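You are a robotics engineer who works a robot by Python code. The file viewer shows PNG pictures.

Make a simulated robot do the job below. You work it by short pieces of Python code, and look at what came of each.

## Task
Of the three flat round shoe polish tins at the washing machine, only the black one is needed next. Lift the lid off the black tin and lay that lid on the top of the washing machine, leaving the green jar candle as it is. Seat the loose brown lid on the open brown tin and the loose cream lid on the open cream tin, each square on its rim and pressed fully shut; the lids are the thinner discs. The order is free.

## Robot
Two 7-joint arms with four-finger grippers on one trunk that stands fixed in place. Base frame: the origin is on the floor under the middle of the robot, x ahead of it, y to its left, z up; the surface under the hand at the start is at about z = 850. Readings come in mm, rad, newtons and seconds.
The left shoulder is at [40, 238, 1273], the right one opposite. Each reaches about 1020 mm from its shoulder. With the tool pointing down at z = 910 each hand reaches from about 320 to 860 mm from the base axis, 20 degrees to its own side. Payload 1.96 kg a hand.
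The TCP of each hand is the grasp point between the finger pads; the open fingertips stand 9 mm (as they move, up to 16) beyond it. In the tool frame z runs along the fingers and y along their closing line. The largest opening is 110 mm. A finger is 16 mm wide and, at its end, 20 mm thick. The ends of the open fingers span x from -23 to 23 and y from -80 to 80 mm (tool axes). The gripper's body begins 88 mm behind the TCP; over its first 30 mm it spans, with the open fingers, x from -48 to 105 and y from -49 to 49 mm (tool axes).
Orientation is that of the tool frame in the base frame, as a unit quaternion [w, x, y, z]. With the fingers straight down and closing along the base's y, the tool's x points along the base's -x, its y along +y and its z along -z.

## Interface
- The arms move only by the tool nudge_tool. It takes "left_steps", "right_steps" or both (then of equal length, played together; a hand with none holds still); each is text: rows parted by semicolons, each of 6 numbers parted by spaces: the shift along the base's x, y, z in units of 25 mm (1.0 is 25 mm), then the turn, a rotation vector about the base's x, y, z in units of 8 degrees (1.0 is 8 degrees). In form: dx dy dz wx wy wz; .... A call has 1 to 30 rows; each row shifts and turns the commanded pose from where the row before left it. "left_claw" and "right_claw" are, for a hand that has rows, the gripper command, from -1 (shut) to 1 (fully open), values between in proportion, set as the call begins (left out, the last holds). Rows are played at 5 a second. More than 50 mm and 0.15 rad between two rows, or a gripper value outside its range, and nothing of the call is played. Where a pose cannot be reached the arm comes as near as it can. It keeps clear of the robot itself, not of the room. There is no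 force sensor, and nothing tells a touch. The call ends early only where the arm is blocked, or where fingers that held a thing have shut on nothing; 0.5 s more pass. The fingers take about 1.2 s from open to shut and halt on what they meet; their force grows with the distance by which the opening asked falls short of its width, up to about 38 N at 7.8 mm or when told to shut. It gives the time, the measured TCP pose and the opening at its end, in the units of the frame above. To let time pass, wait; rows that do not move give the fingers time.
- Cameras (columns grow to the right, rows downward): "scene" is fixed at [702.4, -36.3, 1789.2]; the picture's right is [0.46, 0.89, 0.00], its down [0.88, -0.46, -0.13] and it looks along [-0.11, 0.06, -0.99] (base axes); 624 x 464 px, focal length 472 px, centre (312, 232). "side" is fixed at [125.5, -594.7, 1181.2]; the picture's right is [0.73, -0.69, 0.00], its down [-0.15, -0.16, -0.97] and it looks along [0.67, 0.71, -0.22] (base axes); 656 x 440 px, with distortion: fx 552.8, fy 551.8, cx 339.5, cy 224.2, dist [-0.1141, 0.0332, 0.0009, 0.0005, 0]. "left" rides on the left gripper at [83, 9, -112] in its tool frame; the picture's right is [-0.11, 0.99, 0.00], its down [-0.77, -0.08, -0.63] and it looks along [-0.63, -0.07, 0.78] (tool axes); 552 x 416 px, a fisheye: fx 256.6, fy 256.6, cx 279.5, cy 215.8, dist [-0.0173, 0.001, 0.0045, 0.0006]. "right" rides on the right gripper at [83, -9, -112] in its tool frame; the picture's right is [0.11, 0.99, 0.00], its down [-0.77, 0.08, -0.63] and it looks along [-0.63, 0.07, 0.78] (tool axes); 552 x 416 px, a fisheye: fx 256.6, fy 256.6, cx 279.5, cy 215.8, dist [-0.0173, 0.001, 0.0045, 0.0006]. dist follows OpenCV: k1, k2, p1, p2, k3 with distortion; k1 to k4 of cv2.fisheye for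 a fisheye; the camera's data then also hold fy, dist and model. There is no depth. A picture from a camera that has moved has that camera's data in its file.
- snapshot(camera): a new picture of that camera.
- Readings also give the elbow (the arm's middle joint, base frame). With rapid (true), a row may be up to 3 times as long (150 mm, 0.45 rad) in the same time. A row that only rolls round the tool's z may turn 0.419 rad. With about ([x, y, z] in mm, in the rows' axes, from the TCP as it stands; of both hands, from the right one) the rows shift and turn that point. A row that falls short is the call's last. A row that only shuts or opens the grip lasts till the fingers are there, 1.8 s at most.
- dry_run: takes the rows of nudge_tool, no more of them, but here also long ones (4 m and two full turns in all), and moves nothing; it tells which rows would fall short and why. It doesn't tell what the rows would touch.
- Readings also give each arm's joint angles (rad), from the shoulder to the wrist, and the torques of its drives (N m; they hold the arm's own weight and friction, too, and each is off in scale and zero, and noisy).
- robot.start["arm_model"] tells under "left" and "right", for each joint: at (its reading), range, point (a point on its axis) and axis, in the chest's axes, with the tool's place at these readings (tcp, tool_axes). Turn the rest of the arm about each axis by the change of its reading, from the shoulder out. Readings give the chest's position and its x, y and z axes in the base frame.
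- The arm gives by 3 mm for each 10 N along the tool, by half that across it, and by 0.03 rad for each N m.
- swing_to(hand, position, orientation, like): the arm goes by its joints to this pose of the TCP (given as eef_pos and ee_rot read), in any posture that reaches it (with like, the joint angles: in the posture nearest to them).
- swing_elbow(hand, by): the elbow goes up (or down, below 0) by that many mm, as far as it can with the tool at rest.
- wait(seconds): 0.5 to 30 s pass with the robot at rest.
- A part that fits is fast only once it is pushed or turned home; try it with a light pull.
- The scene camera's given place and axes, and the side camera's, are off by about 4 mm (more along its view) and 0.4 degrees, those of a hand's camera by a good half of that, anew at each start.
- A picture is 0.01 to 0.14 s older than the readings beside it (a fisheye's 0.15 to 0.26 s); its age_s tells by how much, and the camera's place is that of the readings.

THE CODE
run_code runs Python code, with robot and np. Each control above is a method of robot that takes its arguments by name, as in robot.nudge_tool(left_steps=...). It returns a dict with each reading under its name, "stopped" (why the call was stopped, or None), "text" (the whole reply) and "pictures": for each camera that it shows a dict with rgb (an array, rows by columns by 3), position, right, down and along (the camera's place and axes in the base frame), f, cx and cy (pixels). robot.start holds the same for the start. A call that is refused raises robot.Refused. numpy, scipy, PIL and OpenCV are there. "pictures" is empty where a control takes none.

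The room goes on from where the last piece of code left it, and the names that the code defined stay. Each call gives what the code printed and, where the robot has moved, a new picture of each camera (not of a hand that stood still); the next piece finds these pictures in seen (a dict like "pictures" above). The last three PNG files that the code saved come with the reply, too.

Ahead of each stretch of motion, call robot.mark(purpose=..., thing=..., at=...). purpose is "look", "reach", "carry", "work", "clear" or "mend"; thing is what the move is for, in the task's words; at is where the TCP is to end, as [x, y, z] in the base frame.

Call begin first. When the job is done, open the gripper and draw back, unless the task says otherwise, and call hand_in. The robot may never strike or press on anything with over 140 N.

Request:
begin()

```text
The code runs in /workdir/runs/start0.
t: 0.0
left_eef_pos: [495.6, 183.1, 1144.3]
left_ee_rot: [0.001, -0.002, 1.0, -0.001]
left_finger_gap: 110.1
left_joint angles: [1.826, 0.728, -1.623, 2.058, -1.974, 1.932, -2.438]
left_joint torques: [26.82, -1.57, 12.59, -1.66, 0.12, -0.08, 0.0]
left_elbow: [381.1, 507.8, 1361.3]
right_eef_pos: [478.7, -221.5, 1113.4]
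right_ee_rot: [0.0, 0.0, 1.0, 0.0]
right_finger_gap: 110.0
right_joint angles: [1.597, 0.829, -1.4, 2.138, -2.189, 2.133, -2.559]
right_joint torques: [23.51, -0.91, 10.67, -0.34, 0.14, 0.09, -0.04]
right_elbow: [363.4, -539.5, 1289.1]
chest position: [0.7, -0.7, 1273.5]
chest axes: [[1.0, 0.0, 0.0], [0.0, 1.0, 0.0], [0.0, 0.0, 1.0]]
at 0 s; pictures: scene, right, left, side
```

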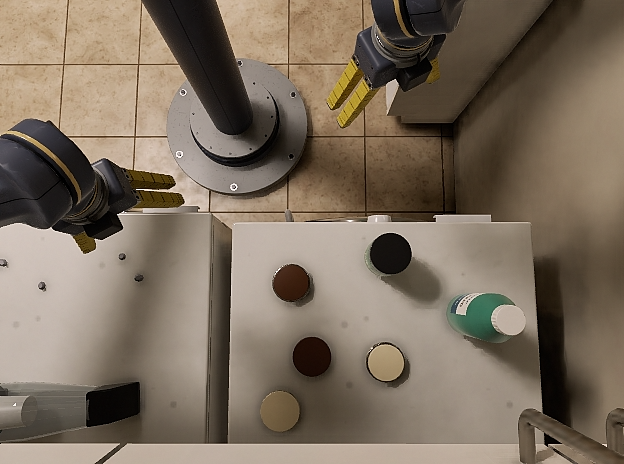

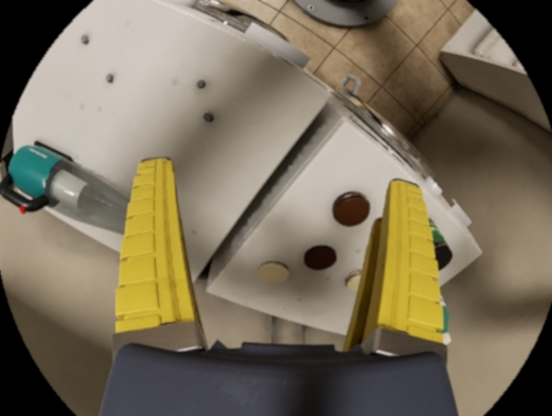

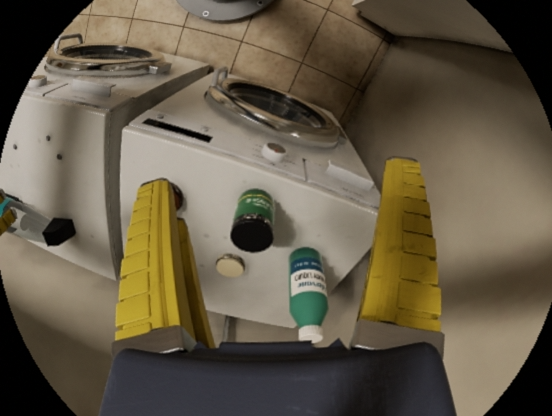

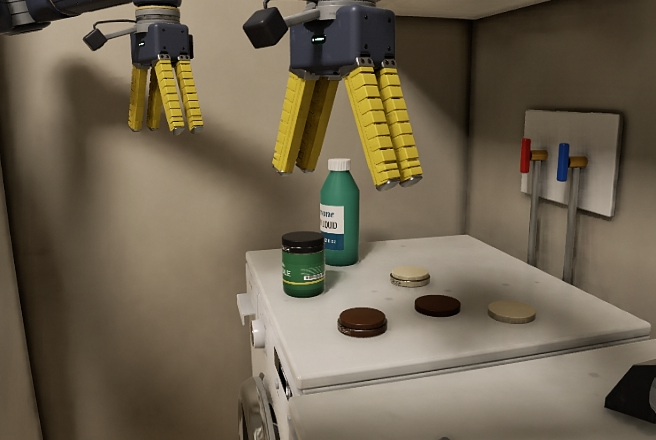

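```python
import numpy as np, cv2
from PIL import Image
print(robot.start.keys())
print(robot.start['text'])
P=robot.start['pictures']
for k,v in P.items():
    print(k,{a:(b if a!='rgb' else b.shape) for a,b in v.items()})
def crop(img,x0,y0,x1,y1,s,name):
    im=Image.fromarray(np.asarray(img)[y0:y1,x0:x1].astype(np.uint8)).resize(((x1-x0)*s,(y1-y0)*s),Image.BICUBIC); im.save(name)
crop(P['side']['rgb'],260,210,560,360,5,'a.png')
crop(P['scene']['rgb'],240,215,440,445,5,'b.png')
crop(P['left']['rgb'],160,160,340,300,6,'c.png')
print(robot.start['arm_model'])
```

```text
dict_keys(['stopped', 'text', 't', 'left_eef_pos', 'left_ee_rot', 'left_finger_gap', 'left_joint angles', 'left_joint torques', 'left_elbow', 'right_eef_pos', 'right_ee_rot', 'right_finger_gap', 'right_joint angles', 'right_joint torques', 'right_elbow', 'chest position', 'chest axes', 'pictures', 'arm_model'])
t: 0.0
left_eef_pos: [495.6, 183.1, 1144.3]
left_ee_rot: [0.001, -0.002, 1.0, -0.001]
left_finger_gap: 110.1
left_joint angles: [1.826, 0.728, -1.623, 2.058, -1.974, 1.932, -2.438]
left_joint torques: [26.82, -1.57, 12.59, -1.66, 0.12, -0.08, 0.0]
left_elbow: [381.1, 507.8, 1361.3]
right_eef_pos: [478.7, -221.5, 1113.4]
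right_ee_rot: [0.0, 0.0, 1.0, 0.0]
right_finger_gap: 110.0
right_joint angles: [1.597, 0.829, -1.4, 2.138, -2.189, 2.133, -2.559]
right_joint torques: [23.51, -0.91, 10.67, -0.34, 0.14, 0.09, -0.04]
right_elbow: [363.4, -539.5, 1289.1]
chest position: [0.7, -0.7, 1273.5]
chest axes: [[1.0, 0.0, 0.0], [0.0, 1.0, 0.0], [0.0, 0.0, 1.0]]
scene {'position': array([ 702.4,  -36.3, 1789.2]), 'right': array([0.4639, 0.8859, 0.    ]), 'down': array([ 0.8788, -0.4602, -0.126 ]), 'along': array([-0.1116,  0.0585, -0.992 ]), 'f': 472.2, 'cx': 312.0, 'cy': 232.0, 'age_s': 0.119, 'rgb': (464, 624, 3)}
right {'position': array([ 396.8, -230.8, 1227.2]), 'right': array([-1.068e-01,  9.943e-01,  9.000e-04]), 'down': array([0.7721, 0.0824, 0.6301]), 'along': array([ 0.6264,  0.068 , -0.7765]), 'f': 256.6, 'cx': 279.5, 'cy': 215.8, 'fy': 256.6, 'dist': array([-0.0173,  0.001 ,  0.0045,  0.0006]), 'model': 'fisheye', 'age_s': 0.205, 'rgb': (416, 552, 3)}
left {'position': array([ 411.7,  189.9, 1256.8]), 'right': array([ 0.1031,  0.9947, -0.0014]), 'down': array([ 0.7723, -0.0791,  0.6304]), 'along': array([ 0.6269, -0.0661, -0.7763]), 'f': 256.6, 'cx': 279.5, 'cy': 215.8, 'fy': 256.6, 'dist': array([-0.0173,  0.001 ,  0.0045,  0.0006]), 'model': 'fisheye', 'age_s': 0.235, 'rgb': (416, 552, 3)}
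side {'position': array([ 125.5, -594.7, 1181.2]), 'right': array([ 0.726 , -0.6877,  0.    ]), 'down': array([-0.1541, -0.1627, -0.9746]), 'along': array([ 0.6702,  0.7075, -0.2241]), 'f': 552.8, 'cx': 339.5, 'cy': 224.2, 'fy': 551.8, 'dist': array([-0.1141,  0.0332,  0.0009,  0.0005,  0.    ]), 'model': 'radial', 'age_s': 0.096, 'rgb': (440, 656, 3)}
{'left': {'at': [1.82579, 0.72763, -1.62281, 2.05827, -1.97309, 1.93156, -2.43788], 'range': [[-1.15192, 2.96706], [-0.40143, 2.56563], [-2.56563, 2.56563], [0.03491, 2.51327], [-2.86234, 2.86234], [-2.86234, 2.86234], [-3.00197, 3.00197]], 'point': [[40.0, 161.1, 0.0], [40.0, 238.3, 0.0], [135.9, 326.6, 25.0], [381.4, 508.0, 87.2], [439.2, 409.2, 96.2], [495.5, 182.6, 99.8], [495.5, 182.5, 44.8]], 'axis': [[0.0, -1.0, 0.0], [-0.2522, 0.0, 0.9677], [-0.7226, -0.6652, -0.1884], [0.2184, 0.0388, -0.9751], [-0.241, 0.9704, -0.0154], [0.5589, 0.6621, 0.4993], [0.0004, 0.001, 1.0]], 'slides': [False, False, False, False, False, False, False], 'tcp': [495.4, 182.3, -128.0], 'tool_axes': [[-1.0, -0.0025, 0.0004], [-0.0025, 1.0, -0.001], [-0.0004, -0.001, -1.0]]}, 'right': {'at': [1.59767, 0.82868, -1.40028, 2.1382, -2.18864, 2.13332, -2.55795], 'range': [[-1.15192, 2.96706], [-0.40143, 2.56563], [-2.56563, 2.56563], [0.03491, 2.51327], [-2.86234, 2.86234], [-2.86234, 2.86234], [-3.00197, 3.00197]], 'point': [[40.0, -161.1, 0.0], [40.0, -238.3, 0.0], [129.7, -336.2, 2.4], [362.8, -542.4, 14.3], [421.5, -445.9, 34.6], [478.8, -222.2, 69.6], [478.8, -222.2, 14.6]], 'axis': [[0.0, -1.0, 0.0], [0.0268, 0.0, -0.9996], [0.6756, -0.737, 0.0181], [-0.1514, -0.1147, 0.9818], [0.2453, 0.9578, 0.1497], [-0.4772, 0.7226, -0.5002], [0.0, 0.0, -1.0]], 'slides': [False, False, False, False, False, False, False], 'tcp': [478.8, -222.2, -158.3], 'tool_axes':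 [[-1.0, 0.0, 0.0], [0.0, 1.0, 0.0], [0.0, 0.0, -1.0]]}}
at 0 s; pictures: a.png, b.png, c.png
```

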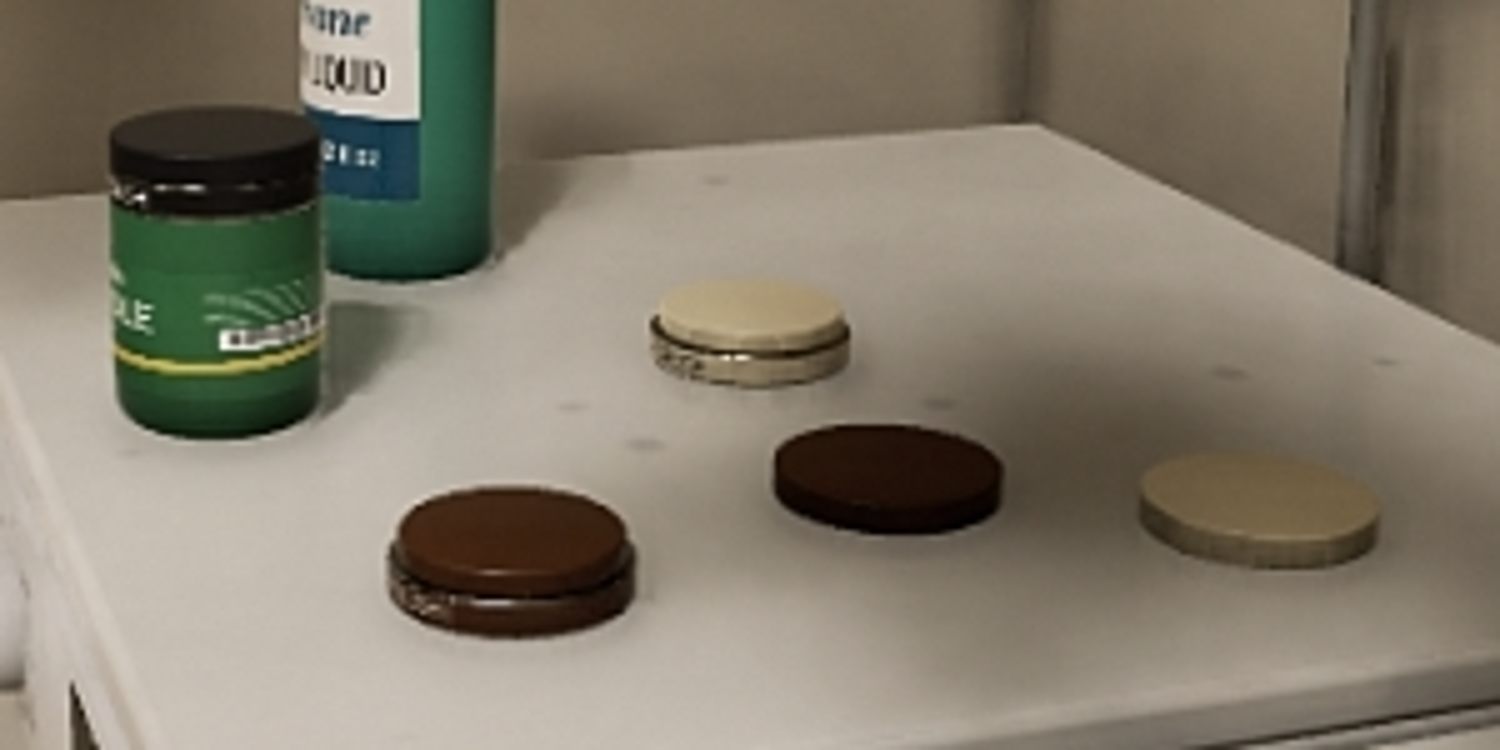

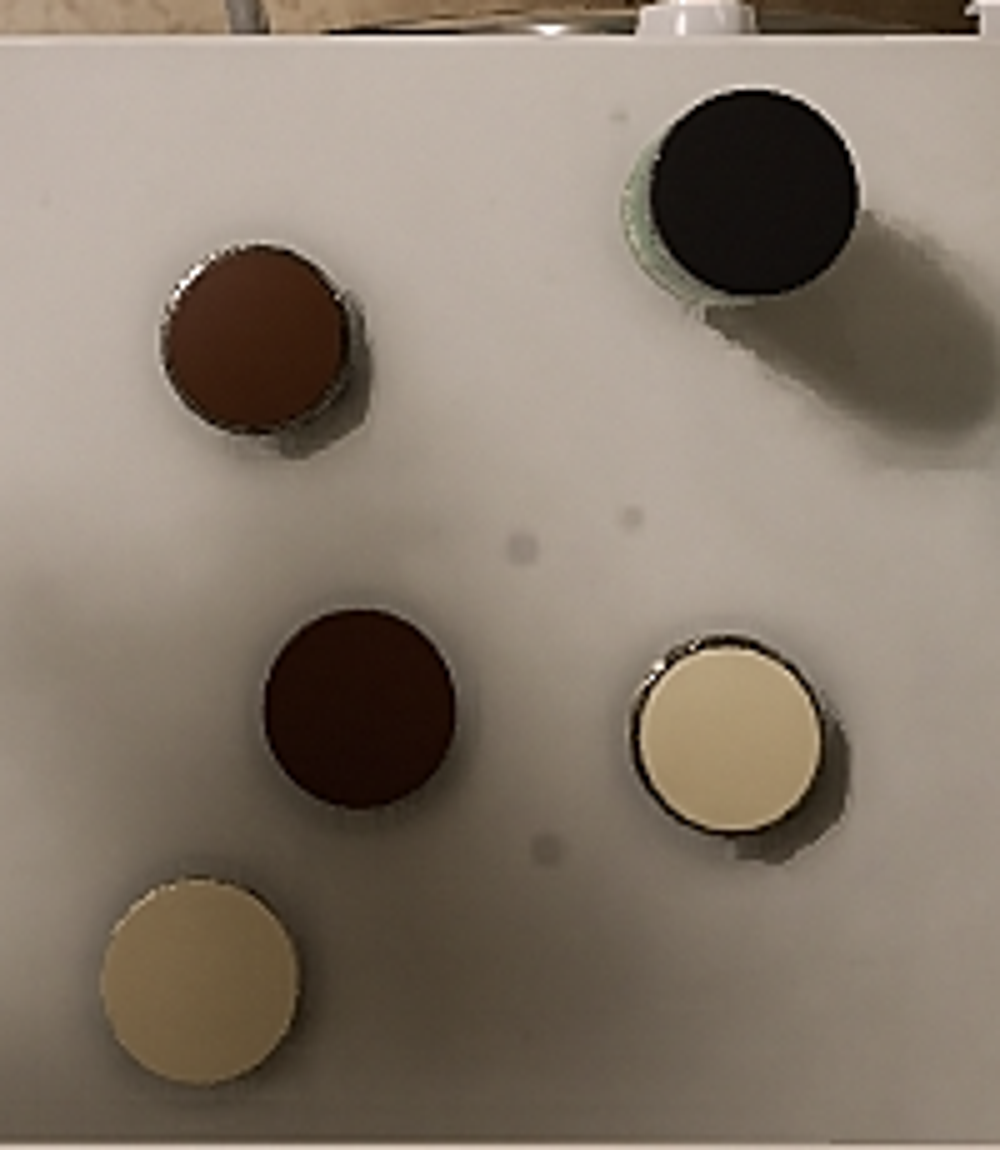

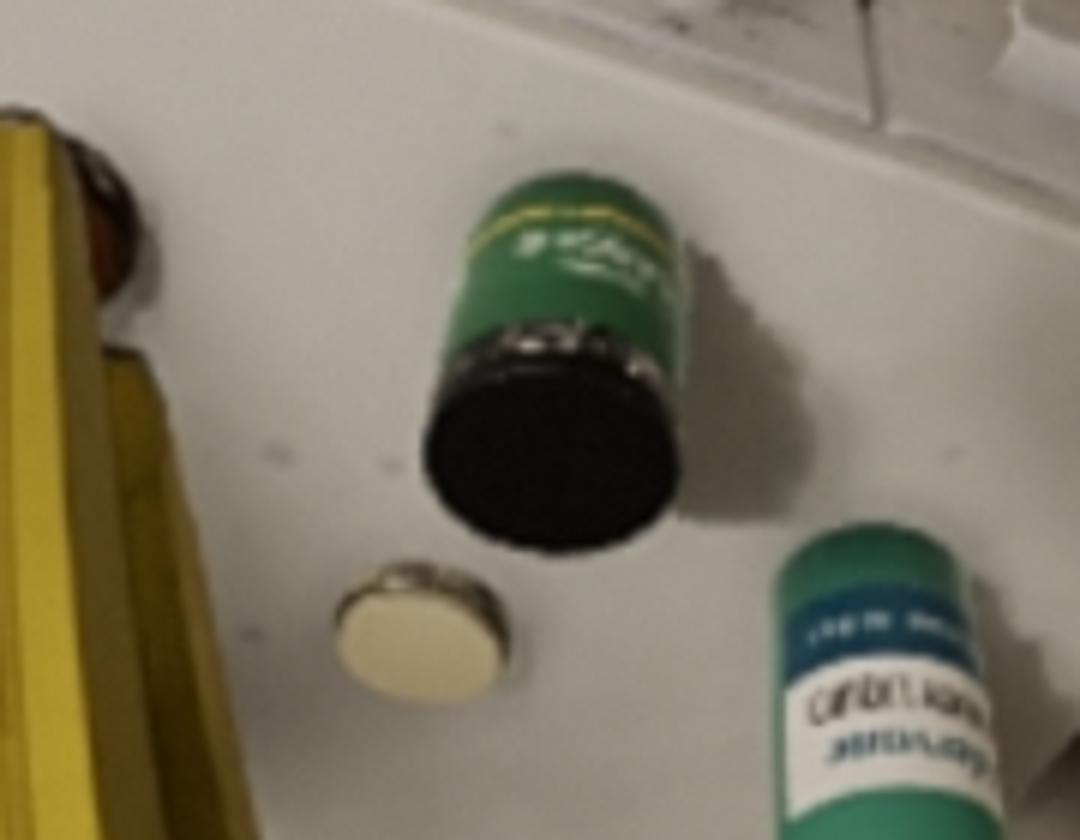

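```python
from scipy.spatial.transform import Rotation as Rot
from scipy.optimize import least_squares
def camR(c):
    R=np.array([c['right'],c['down'],c['along']],float)
    u,s,vt=np.linalg.svd(R); return u@vt
def proj(c,X):
    X=np.atleast_2d(X).astype(float)
    p=(X-c['position'])@camR(c).T
    fx=c['f'];fy=c.get('fy',fx)
    m=c.get('model')
    if m=='fisheye':
        r=np.hypot(p[:,0],p[:,1]);th=np.arctan2(r,p[:,2]);k=c['dist']
        td=th*(1+k[0]*th**2+k[1]*th**4+k[2]*th**6+k[3]*th**8)
        x=td*p[:,0]/np.maximum(r,1e-9);y=td*p[:,1]/np.maximum(r,1e-9)
    else:
        x=p[:,0]/p[:,2];y=p[:,1]/p[:,2]
        if m=='radial':
            k1,k2,p1,p2,k3=c['dist'];r2=x*x+y*y;d=1+k1*r2+k2*r2**2+k3*r2**3
            x,y=x*d+2*p1*x*y+p2*(r2+2*x*x),y*d+p1*(r2+2*y*y)+2*p2*x*y
    return np.c_[fx*x+c['cx'],fy*y+c['cy']]
def ray(c,uv):
    uv=np.atleast_2d(uv).astype(float)
    fx=c['f'];fy=c.get('fy',fx);m=c.get('model')
    K=np.array([[fx,0,c['cx']],[0,fy,c['cy']],[0,0,1]])
    if m=='fisheye':
        x=(uv[:,0]-c['cx'])/fx;y=(uv[:,1]-c['cy'])/fy;td=np.hypot(x,y);th=td.copy();k=c['dist']
        for i in range(20): th=td/(1+k[0]*th**2+k[1]*th**4+k[2]*th**6+k[3]*th**8)
        d=np.c_[np.sin(th)*x/td,np.sin(th)*y/td,np.cos(th)]
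    else:
        n=cv2.undistortPoints(uv.reshape(-1,1,2),K,np.array(c.get('dist',np.zeros(5)),float)).reshape(-1,2)
        d=np.c_[n,np.ones(len(n))]
    d=d@camR(c);return d/np.linalg.norm(d,axis=1)[:,None]
def onz(c,uv,z):
    d=ray(c,uv);t=(z-c['position'][2])/d[:,2];return c['position']+d*t[:,None]
def tri(obs):
    A=np.zeros((3,3));b=np.zeros(3)
    for c,uv in obs:
        d=ray(c,uv)[0];M=np.eye(3)-np.outer(d,d);A+=M;b+=M@c['position']
    X=np.linalg.solve(A,b)
    return X.round(1),[ (proj(c,X)[0]-uv).round(1) for c,uv in obs]
np.set_printoptions(suppress=True,precision=3,linewidth=160)
sc,sd,L0,R0=P['scene'],P['side'],P['left'],P['right']
S=lambda x,y:(240+x/5,215+y/5); D=lambda x,y:(260+x/5,210+y/5); Lc=lambda x,y:(160+x/6,160+y/6)
print('black',tri([(sc,S(754,192)),(sd,D(215,133)),(L0,Lc(553,460))]))
print('browntin',tri([(sc,S(257,338)),(sd,D(513,530)),(R0,(351.5,210.5))]))
print('creamtin',tri([(sc,S(730,738)),(sd,D(751,307)),(L0,Lc(420,647))]))
print('brownlid',tri([(sc,S(360,708)),(sd,D(888,464)),(R0,(320,258))]))
print('creamlid',tri([(sc,S(199,982)),(sd,D(1259,495)),(R0,(272.5,272))]))
print('bottle cap',tri([(sc,(509,320)),(sd,(339.5,161))]))
print('corner FL',tri([(sc,(531,223)),(sd,(246,251))]))
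print('corner FR',tri([(sc,(233,224)),(sd,(300,381))]))
print(onz(sd,[(468,235),(651,325)],850))
snaps={k:[robot.snapshot(camera=k)['pictures'][k] for i in range(6)] for k in ['scene','side','left','right']}
for k in snaps:
    a=np.array([s['rgb'] for s in snaps[k]],float);print(k,a.std(0).mean(),snaps[k][0]['position'],snaps[k][1]['position'])
```

```text
black (array([707.1, 115.4, 947.3]), [array([-2.4,  1.2]), array([-2.2,  0.9]), array([1.7, 2.2])])
browntin (array([667.8, -66.3, 865.4]), [array([-1.3,  0.7]), array([-2.4,  2.3]), array([0.5, 2.5])])
creamtin (array([884.5,  21.8, 866.2]), [array([-2.6,  0.5]), array([-1.7,  1.5]), array([1.4, 2. ])])
brownlid (array([811.9, -95.6, 855.8]), [array([-0.9,  0.5]), array([-1.9,  2. ]), array([0. , 1.9])])
creamlid (array([ 872.5, -196. ,  855.9]), [array([-0.7, -0.2]), array([-1.3,  2.5]), array([-0.1,  2.1])])
bottle cap (array([ 881.6,  208.1, 1057.6]), [array([-0.5,  2. ]), array([-1.6, -0.1])])
corner FL (array([788.4, 416. , 846.7]), [array([-0.4,  2.1]), array([-1.9, -0.3])])
corner FR (array([ 509.1, -116.1,  843.3]), [array([-0.3,  1.1]), array([-1.8, -0.1])])
[[1265.107  145.414  850.   ]
 [ 989.26  -372.479  850.   ]]
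scene 0.6603077429567961 [ 702.4  -36.3 1789.2] [ 702.4  -36.3 1789.2]
side 0.6620245914502141 [ 125.5 -594.7 1181.2] [ 125.5 -594.7 1181.2]
left 5.7789663500290045 [ 411.7  189.9 1256.8] [ 411.7  189.9 1256.8]
right 4.2224041961431595 [ 396.8 -230.8 1227.2] [ 396.8 -230.8 1227.2]
at 0 s; pictures: none, as the robot has not moved
```

```python
AV={}
for k in snaps:
    print(k,[round(np.mean(s['rgb']),1) for s in snaps[k]])
    AV[k]=dict(snaps[k][0]);AV[k]['rgb']=np.mean([s['rgb'] for s in snaps[k]],0)
def cropf(img,x0,y0,x1,y1,s,name,gam=1.0):
    a=np.asarray(img,float)[y0:y1,x0:x1]
    a=255*(a/255)**gam
    a=cv2.resize(a,None,fx=s,fy=s,interpolation=cv2.INTER_CUBIC)
    a=np.clip(a,0,255).astype(np.uint8)
    if name: Image.fromarray(a).save(name)
    return a
cropf(AV['side']['rgb'],0,0,656,440,2,'a.png',0.7)
cropf(AV['scene']['rgb'],0,0,624,464,2,'b.png',0.7)
_=cropf(AV['side']['rgb'],270,220,400,345,9,'c.png',0.55)
```

```text
scene [np.float64(109.5), np.float64(109.6), np.float64(109.5), np.float64(109.5), np.float64(109.5), np.float64(109.6)]
side [np.float64(95.6), np.float64(95.6), np.float64(95.6), np.float64(95.6), np.float64(95.6), np.float64(95.6)]
left [np.float64(87.1), np.float64(78.5), np.float64(93.8), np.float64(82.2), np.float64(78.9), np.float64(78.1)]
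right [np.float64(108.6), np.float64(103.5), np.float64(98.7), np.float64(100.8), np.float64(100.0), np.float64(109.4)]
at 0 s; pictures: a.png, b.png, c.png
```

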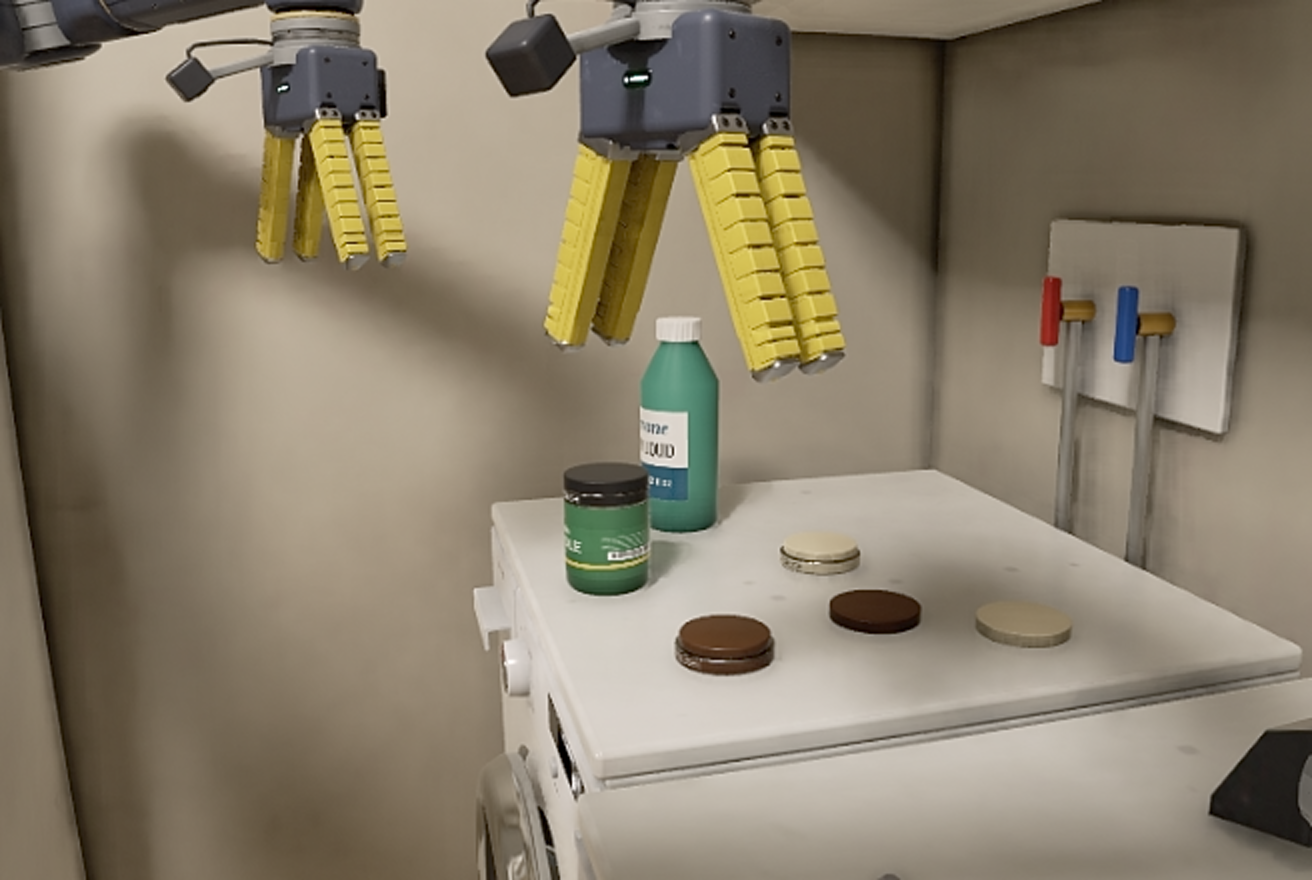

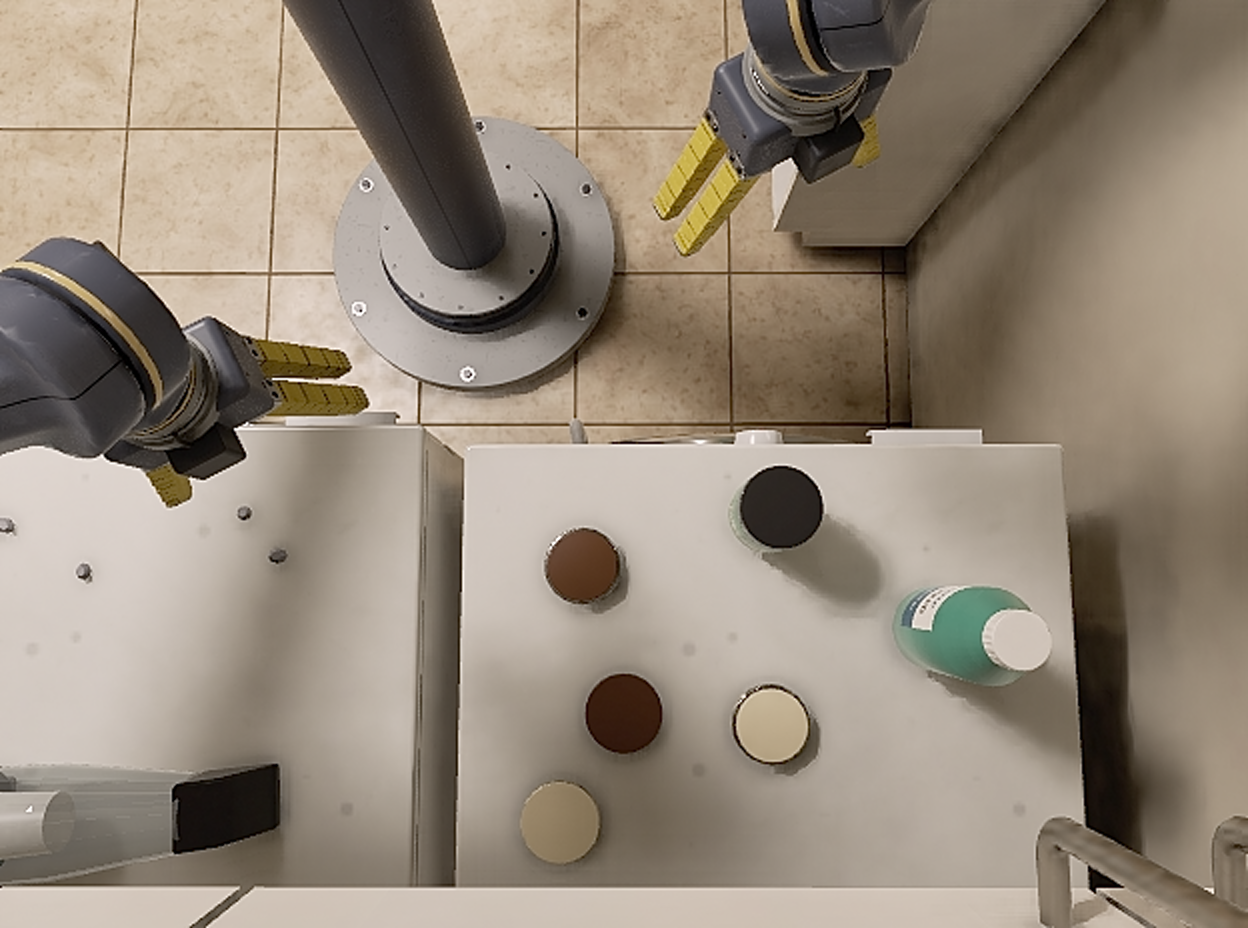

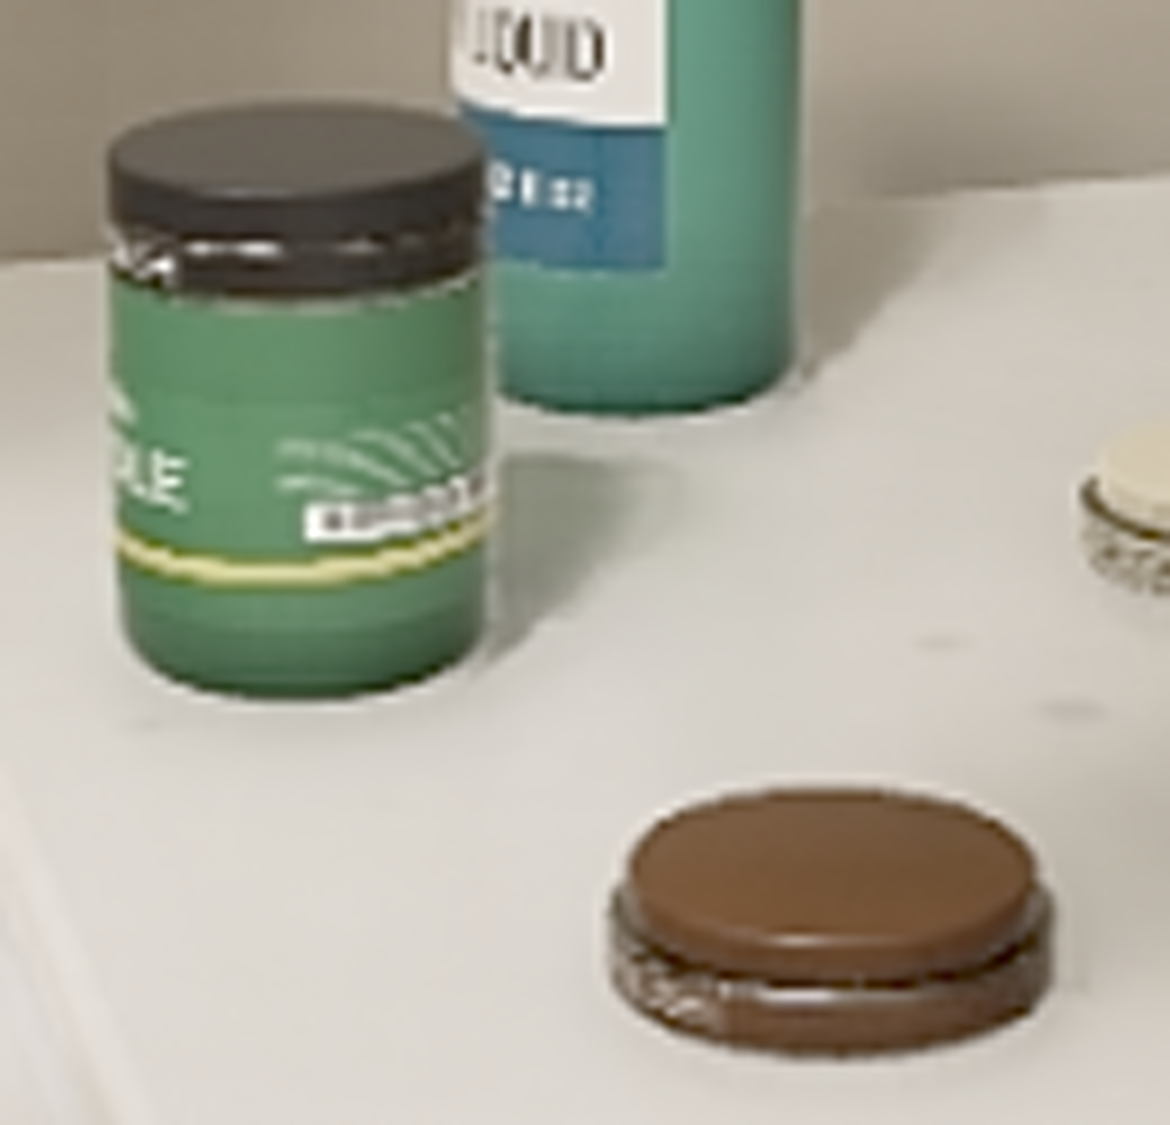

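```python
U=np.array([0.4639,0.8859,0]);V=np.array([0.8859,-0.4639,0])
w=onz(sc,[(455,150),(456,200),(453,122),(401,122)],0);print('wall u',w@U,w@V)
uw=(w@U)[:3].mean()
d=ray(sd,(472,20))[0];t=(uw-sd['position']@U)/(d@U);C=sd['position']+t*d;print('corner under cabinet',C,C@V)
e=onz(sc,[(300,444),(100,443)],C[2]);print('cab front',e,e@V)
import inspect
print([m for m in dir(robot) if not m.startswith('_')])
def Rq(q): return Rot.from_quat([q[1],q[2],q[3],q[0]])
DOWN=Rot.from_quat([0,1,0,0])
def ori(yaw,lean,roll=0):
    # lean: fingers point outward along the heading yaw; roll about the tool z
    return Rot.from_euler('z',yaw,degrees=True)*Rot.from_euler('y',-lean,degrees=True)*DOWN*Rot.from_euler('z',roll,degrees=True)
cur={'left':(np.array(robot.start['left_eef_pos']),Rq(robot.start['left_ee_rot'])),'right':(np.array(robot.start['right_eef_pos']),Rq(robot.start['right_ee_rot']))}
def rowstr(poses,p0,r0):
    out=[]
    for p,r in poses:
        dv=(np.array(p)-p0)/25;w=(r*r0.inv()).as_rotvec(degrees=True)/8
        out.append(' '.join('%.4f'%x for x in np.r_[dv,w]));p0=np.array(p,float);r0=r
    return '; '.join(out)
for lean in (20,25,30,33,36):
    o=ori(17,lean)
    r=robot.dry_run(right_steps=rowstr([((800,0,950),o),((884,22,875),o),((884,22,862),o)],*cur['right']))
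    print(lean,r['text'])
_=cropf(AV['side']['rgb'],260,50,440,200,7,'a.png',0.7)
_=cropf(AV['right']['rgb'],100,140,460,370,4,'b.png',0.8)
```

```text
wall u [852.258 848.531 848.722 644.046] [ 88.994 287.559 -24.606 -24.607]
corner under cabinet [1380.117  236.596 1381.827] 1112.8888332455804
cab front [[ 807.742 -102.596 1381.827]
 [ 730.692 -248.038 1381.827]] [763.173 762.385]
['Refused', 'start']
20 right hand would fall short: row 2, 3 (row 2: joint 7 at its end (1 is at the shoulder); short by 66.0 mm and 0.0 rad; no clear posture reaches the last pose from here)
25 right hand would fall short: row 2, 3 (row 2: joint 7 at its end (1 is at the shoulder); short by 37.0 mm and 0.0 rad; no clear posture reaches the last pose from here)
30 right hand would fall short: row 2, 3 (row 2: joint 7 at its end (1 is at the shoulder); short by 15.0 mm and 0.0 rad; no clear posture reaches the last pose from here)
33 right hand would fall short: row 2, 3 (row 2: joint 7 at its end (1 is at the shoulder); short by 4.0 mm and 0.0 rad; another posture of the arm reaches the last pose)
36 every row is in reach
at 0 s; pictures: scene, side, a.png, b.png
```

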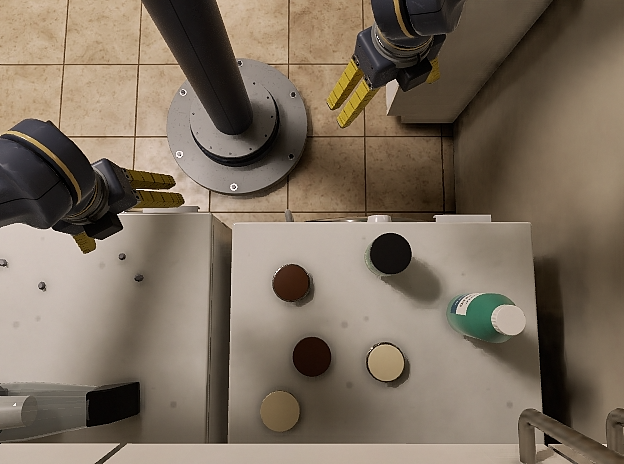

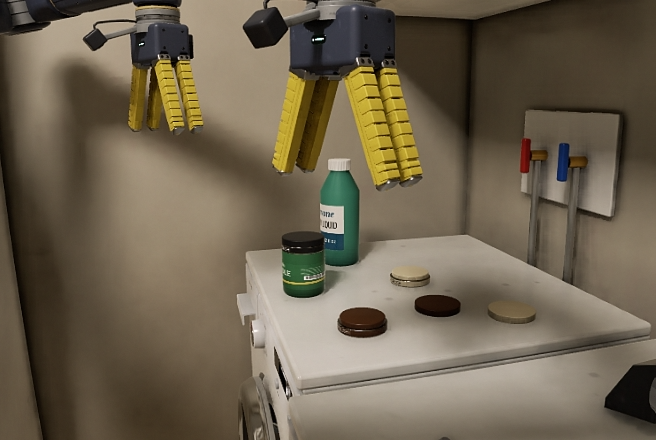

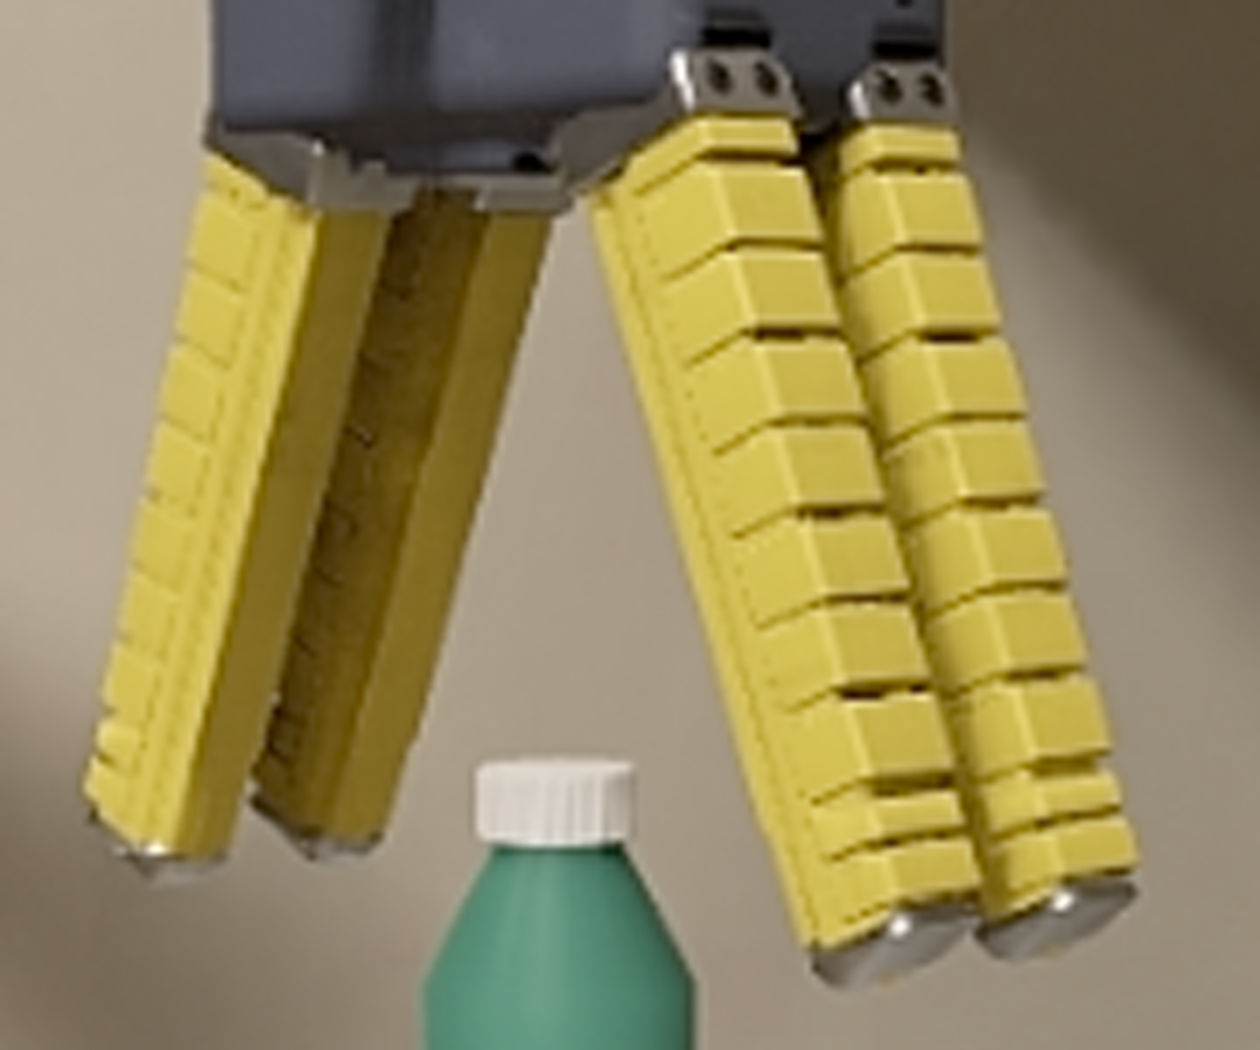

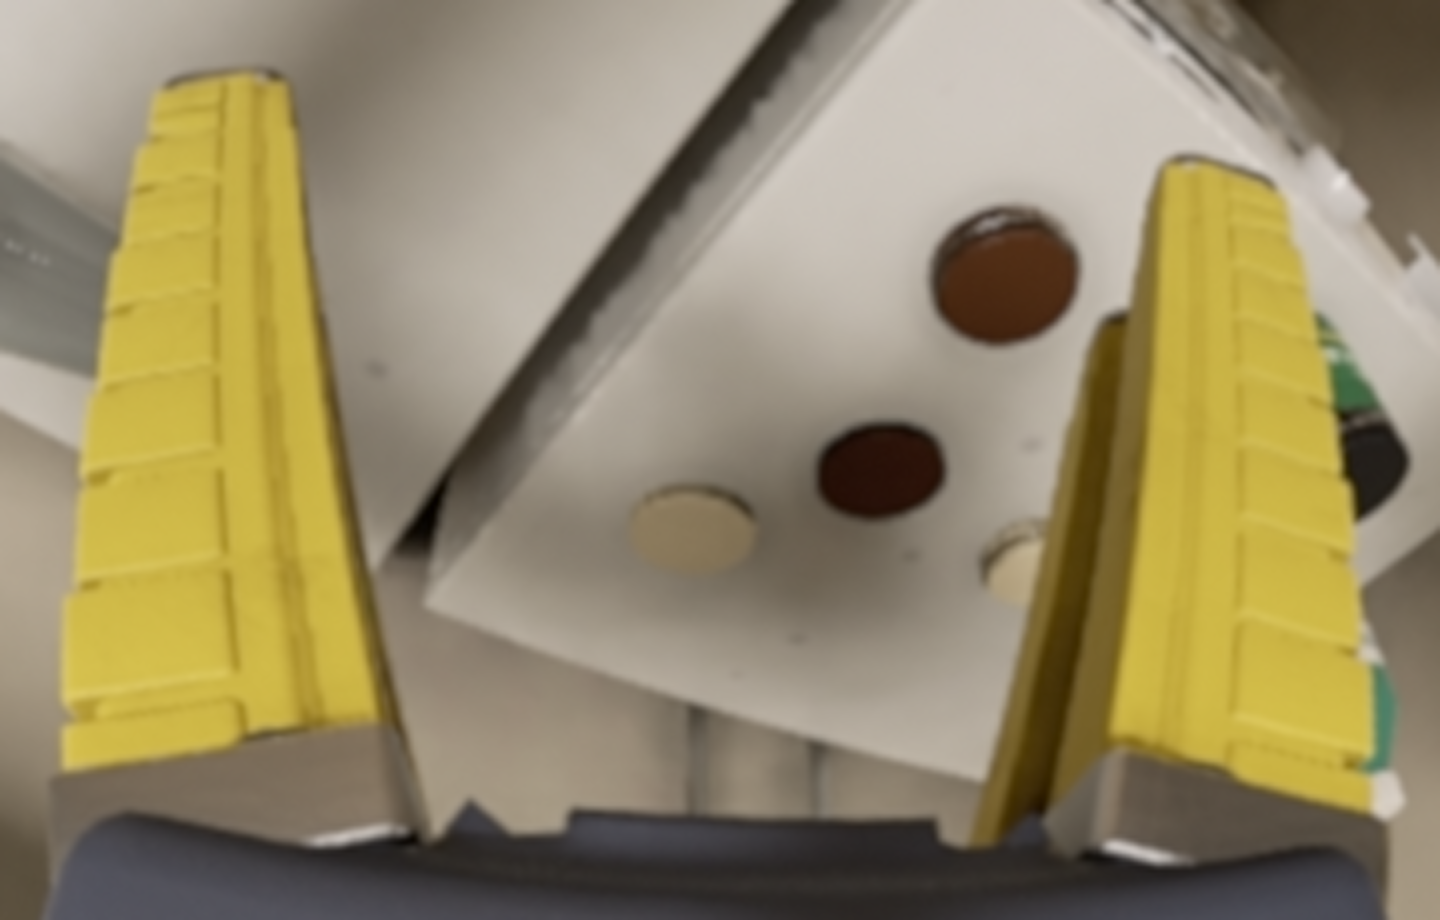

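```python
AM=robot.start['arm_model'];CH=np.array([0,0,1273.])
def fk(h,q,full=False):
    m=AM[h];R=np.eye(3);t=np.zeros(3);pts=[];axs=[]
    for i in range(7):
        p=np.array(m['point'][i]);a=np.array(m['axis'][i]);a=a/np.linalg.norm(a)
        pts.append(R@p+t+CH);axs.append(R@a)
        Ri=Rot.from_rotvec(a*(q[i]-m['at'][i])).as_matrix()
        t=t+R@(p-Ri@p);R=R@Ri
    p=R@np.array(m['tcp'])+t+CH;Rt=R@np.array(m['tool_axes']).T
    if full: return p,Rot.from_matrix(Rt),np.array(pts),np.array(axs)
    return p,Rot.from_matrix(Rt)
# nominal hand cameras in the tool frame
HC={}
for h,sg in (('left',1),('right',-1)):
    c=P[h];p,r=fk(h,AM[h]['at'])
    print(h,r.inv().apply(c['position']-p),r.inv().apply(camR(c)))
    HC[h]=dict(c);HC[h].pop('rgb');HC[h]['position']=np.array([83,9*sg,-112.])
    HC[h]['right'],HC[h]['down'],HC[h]['along']=r.inv().apply(camR(c))
def onx(c,uv,x):
    d=ray(c,uv);t=(x-c['position'][0])/d[:,0];return c['position']+d*t[:,None]
B=lambda x,y:(100+x/4,140+y/4)
print(onx(HC['right'],[B(287,82),B(155,92),B(240,70),B(385,722),B(62,770),B(1168,168),B(1275,188),B(1190,156),B(1115,742),B(1370,812)],23))
print(onx(HC['right'],[B(1150,205)],7),onx(HC['right'],[B(1105,325)],-7))
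```

```text
left [  83.726    7.697 -111.774] [[-0.106  0.994  0.   ]
 [-0.772 -0.082 -0.631]
 [-0.627 -0.067  0.776]]
right [  82.    -8.6 -112.5] [[ 0.107  0.994 -0.001]
 [-0.772  0.082 -0.63 ]
 [-0.626  0.068  0.777]]
[[ 23.    -58.133   0.192]
 [ 23.    -76.215  -3.604]
 [ 23.    -66.242   3.148]
 [ 23.    -23.92  -82.881]
 [ 23.    -45.171 -91.078]
 [ 23.     58.916  -0.502]
 [ 23.     76.885  -1.354]
 [ 23.     64.469   4.061]
 [ 23.     25.248 -82.442]
 [ 23.     45.866 -90.903]]
[[ 7.    68.305 15.997]] [[-7.    60.556  2.066]]
at 0 s; pictures: none, as the robot has not moved
```

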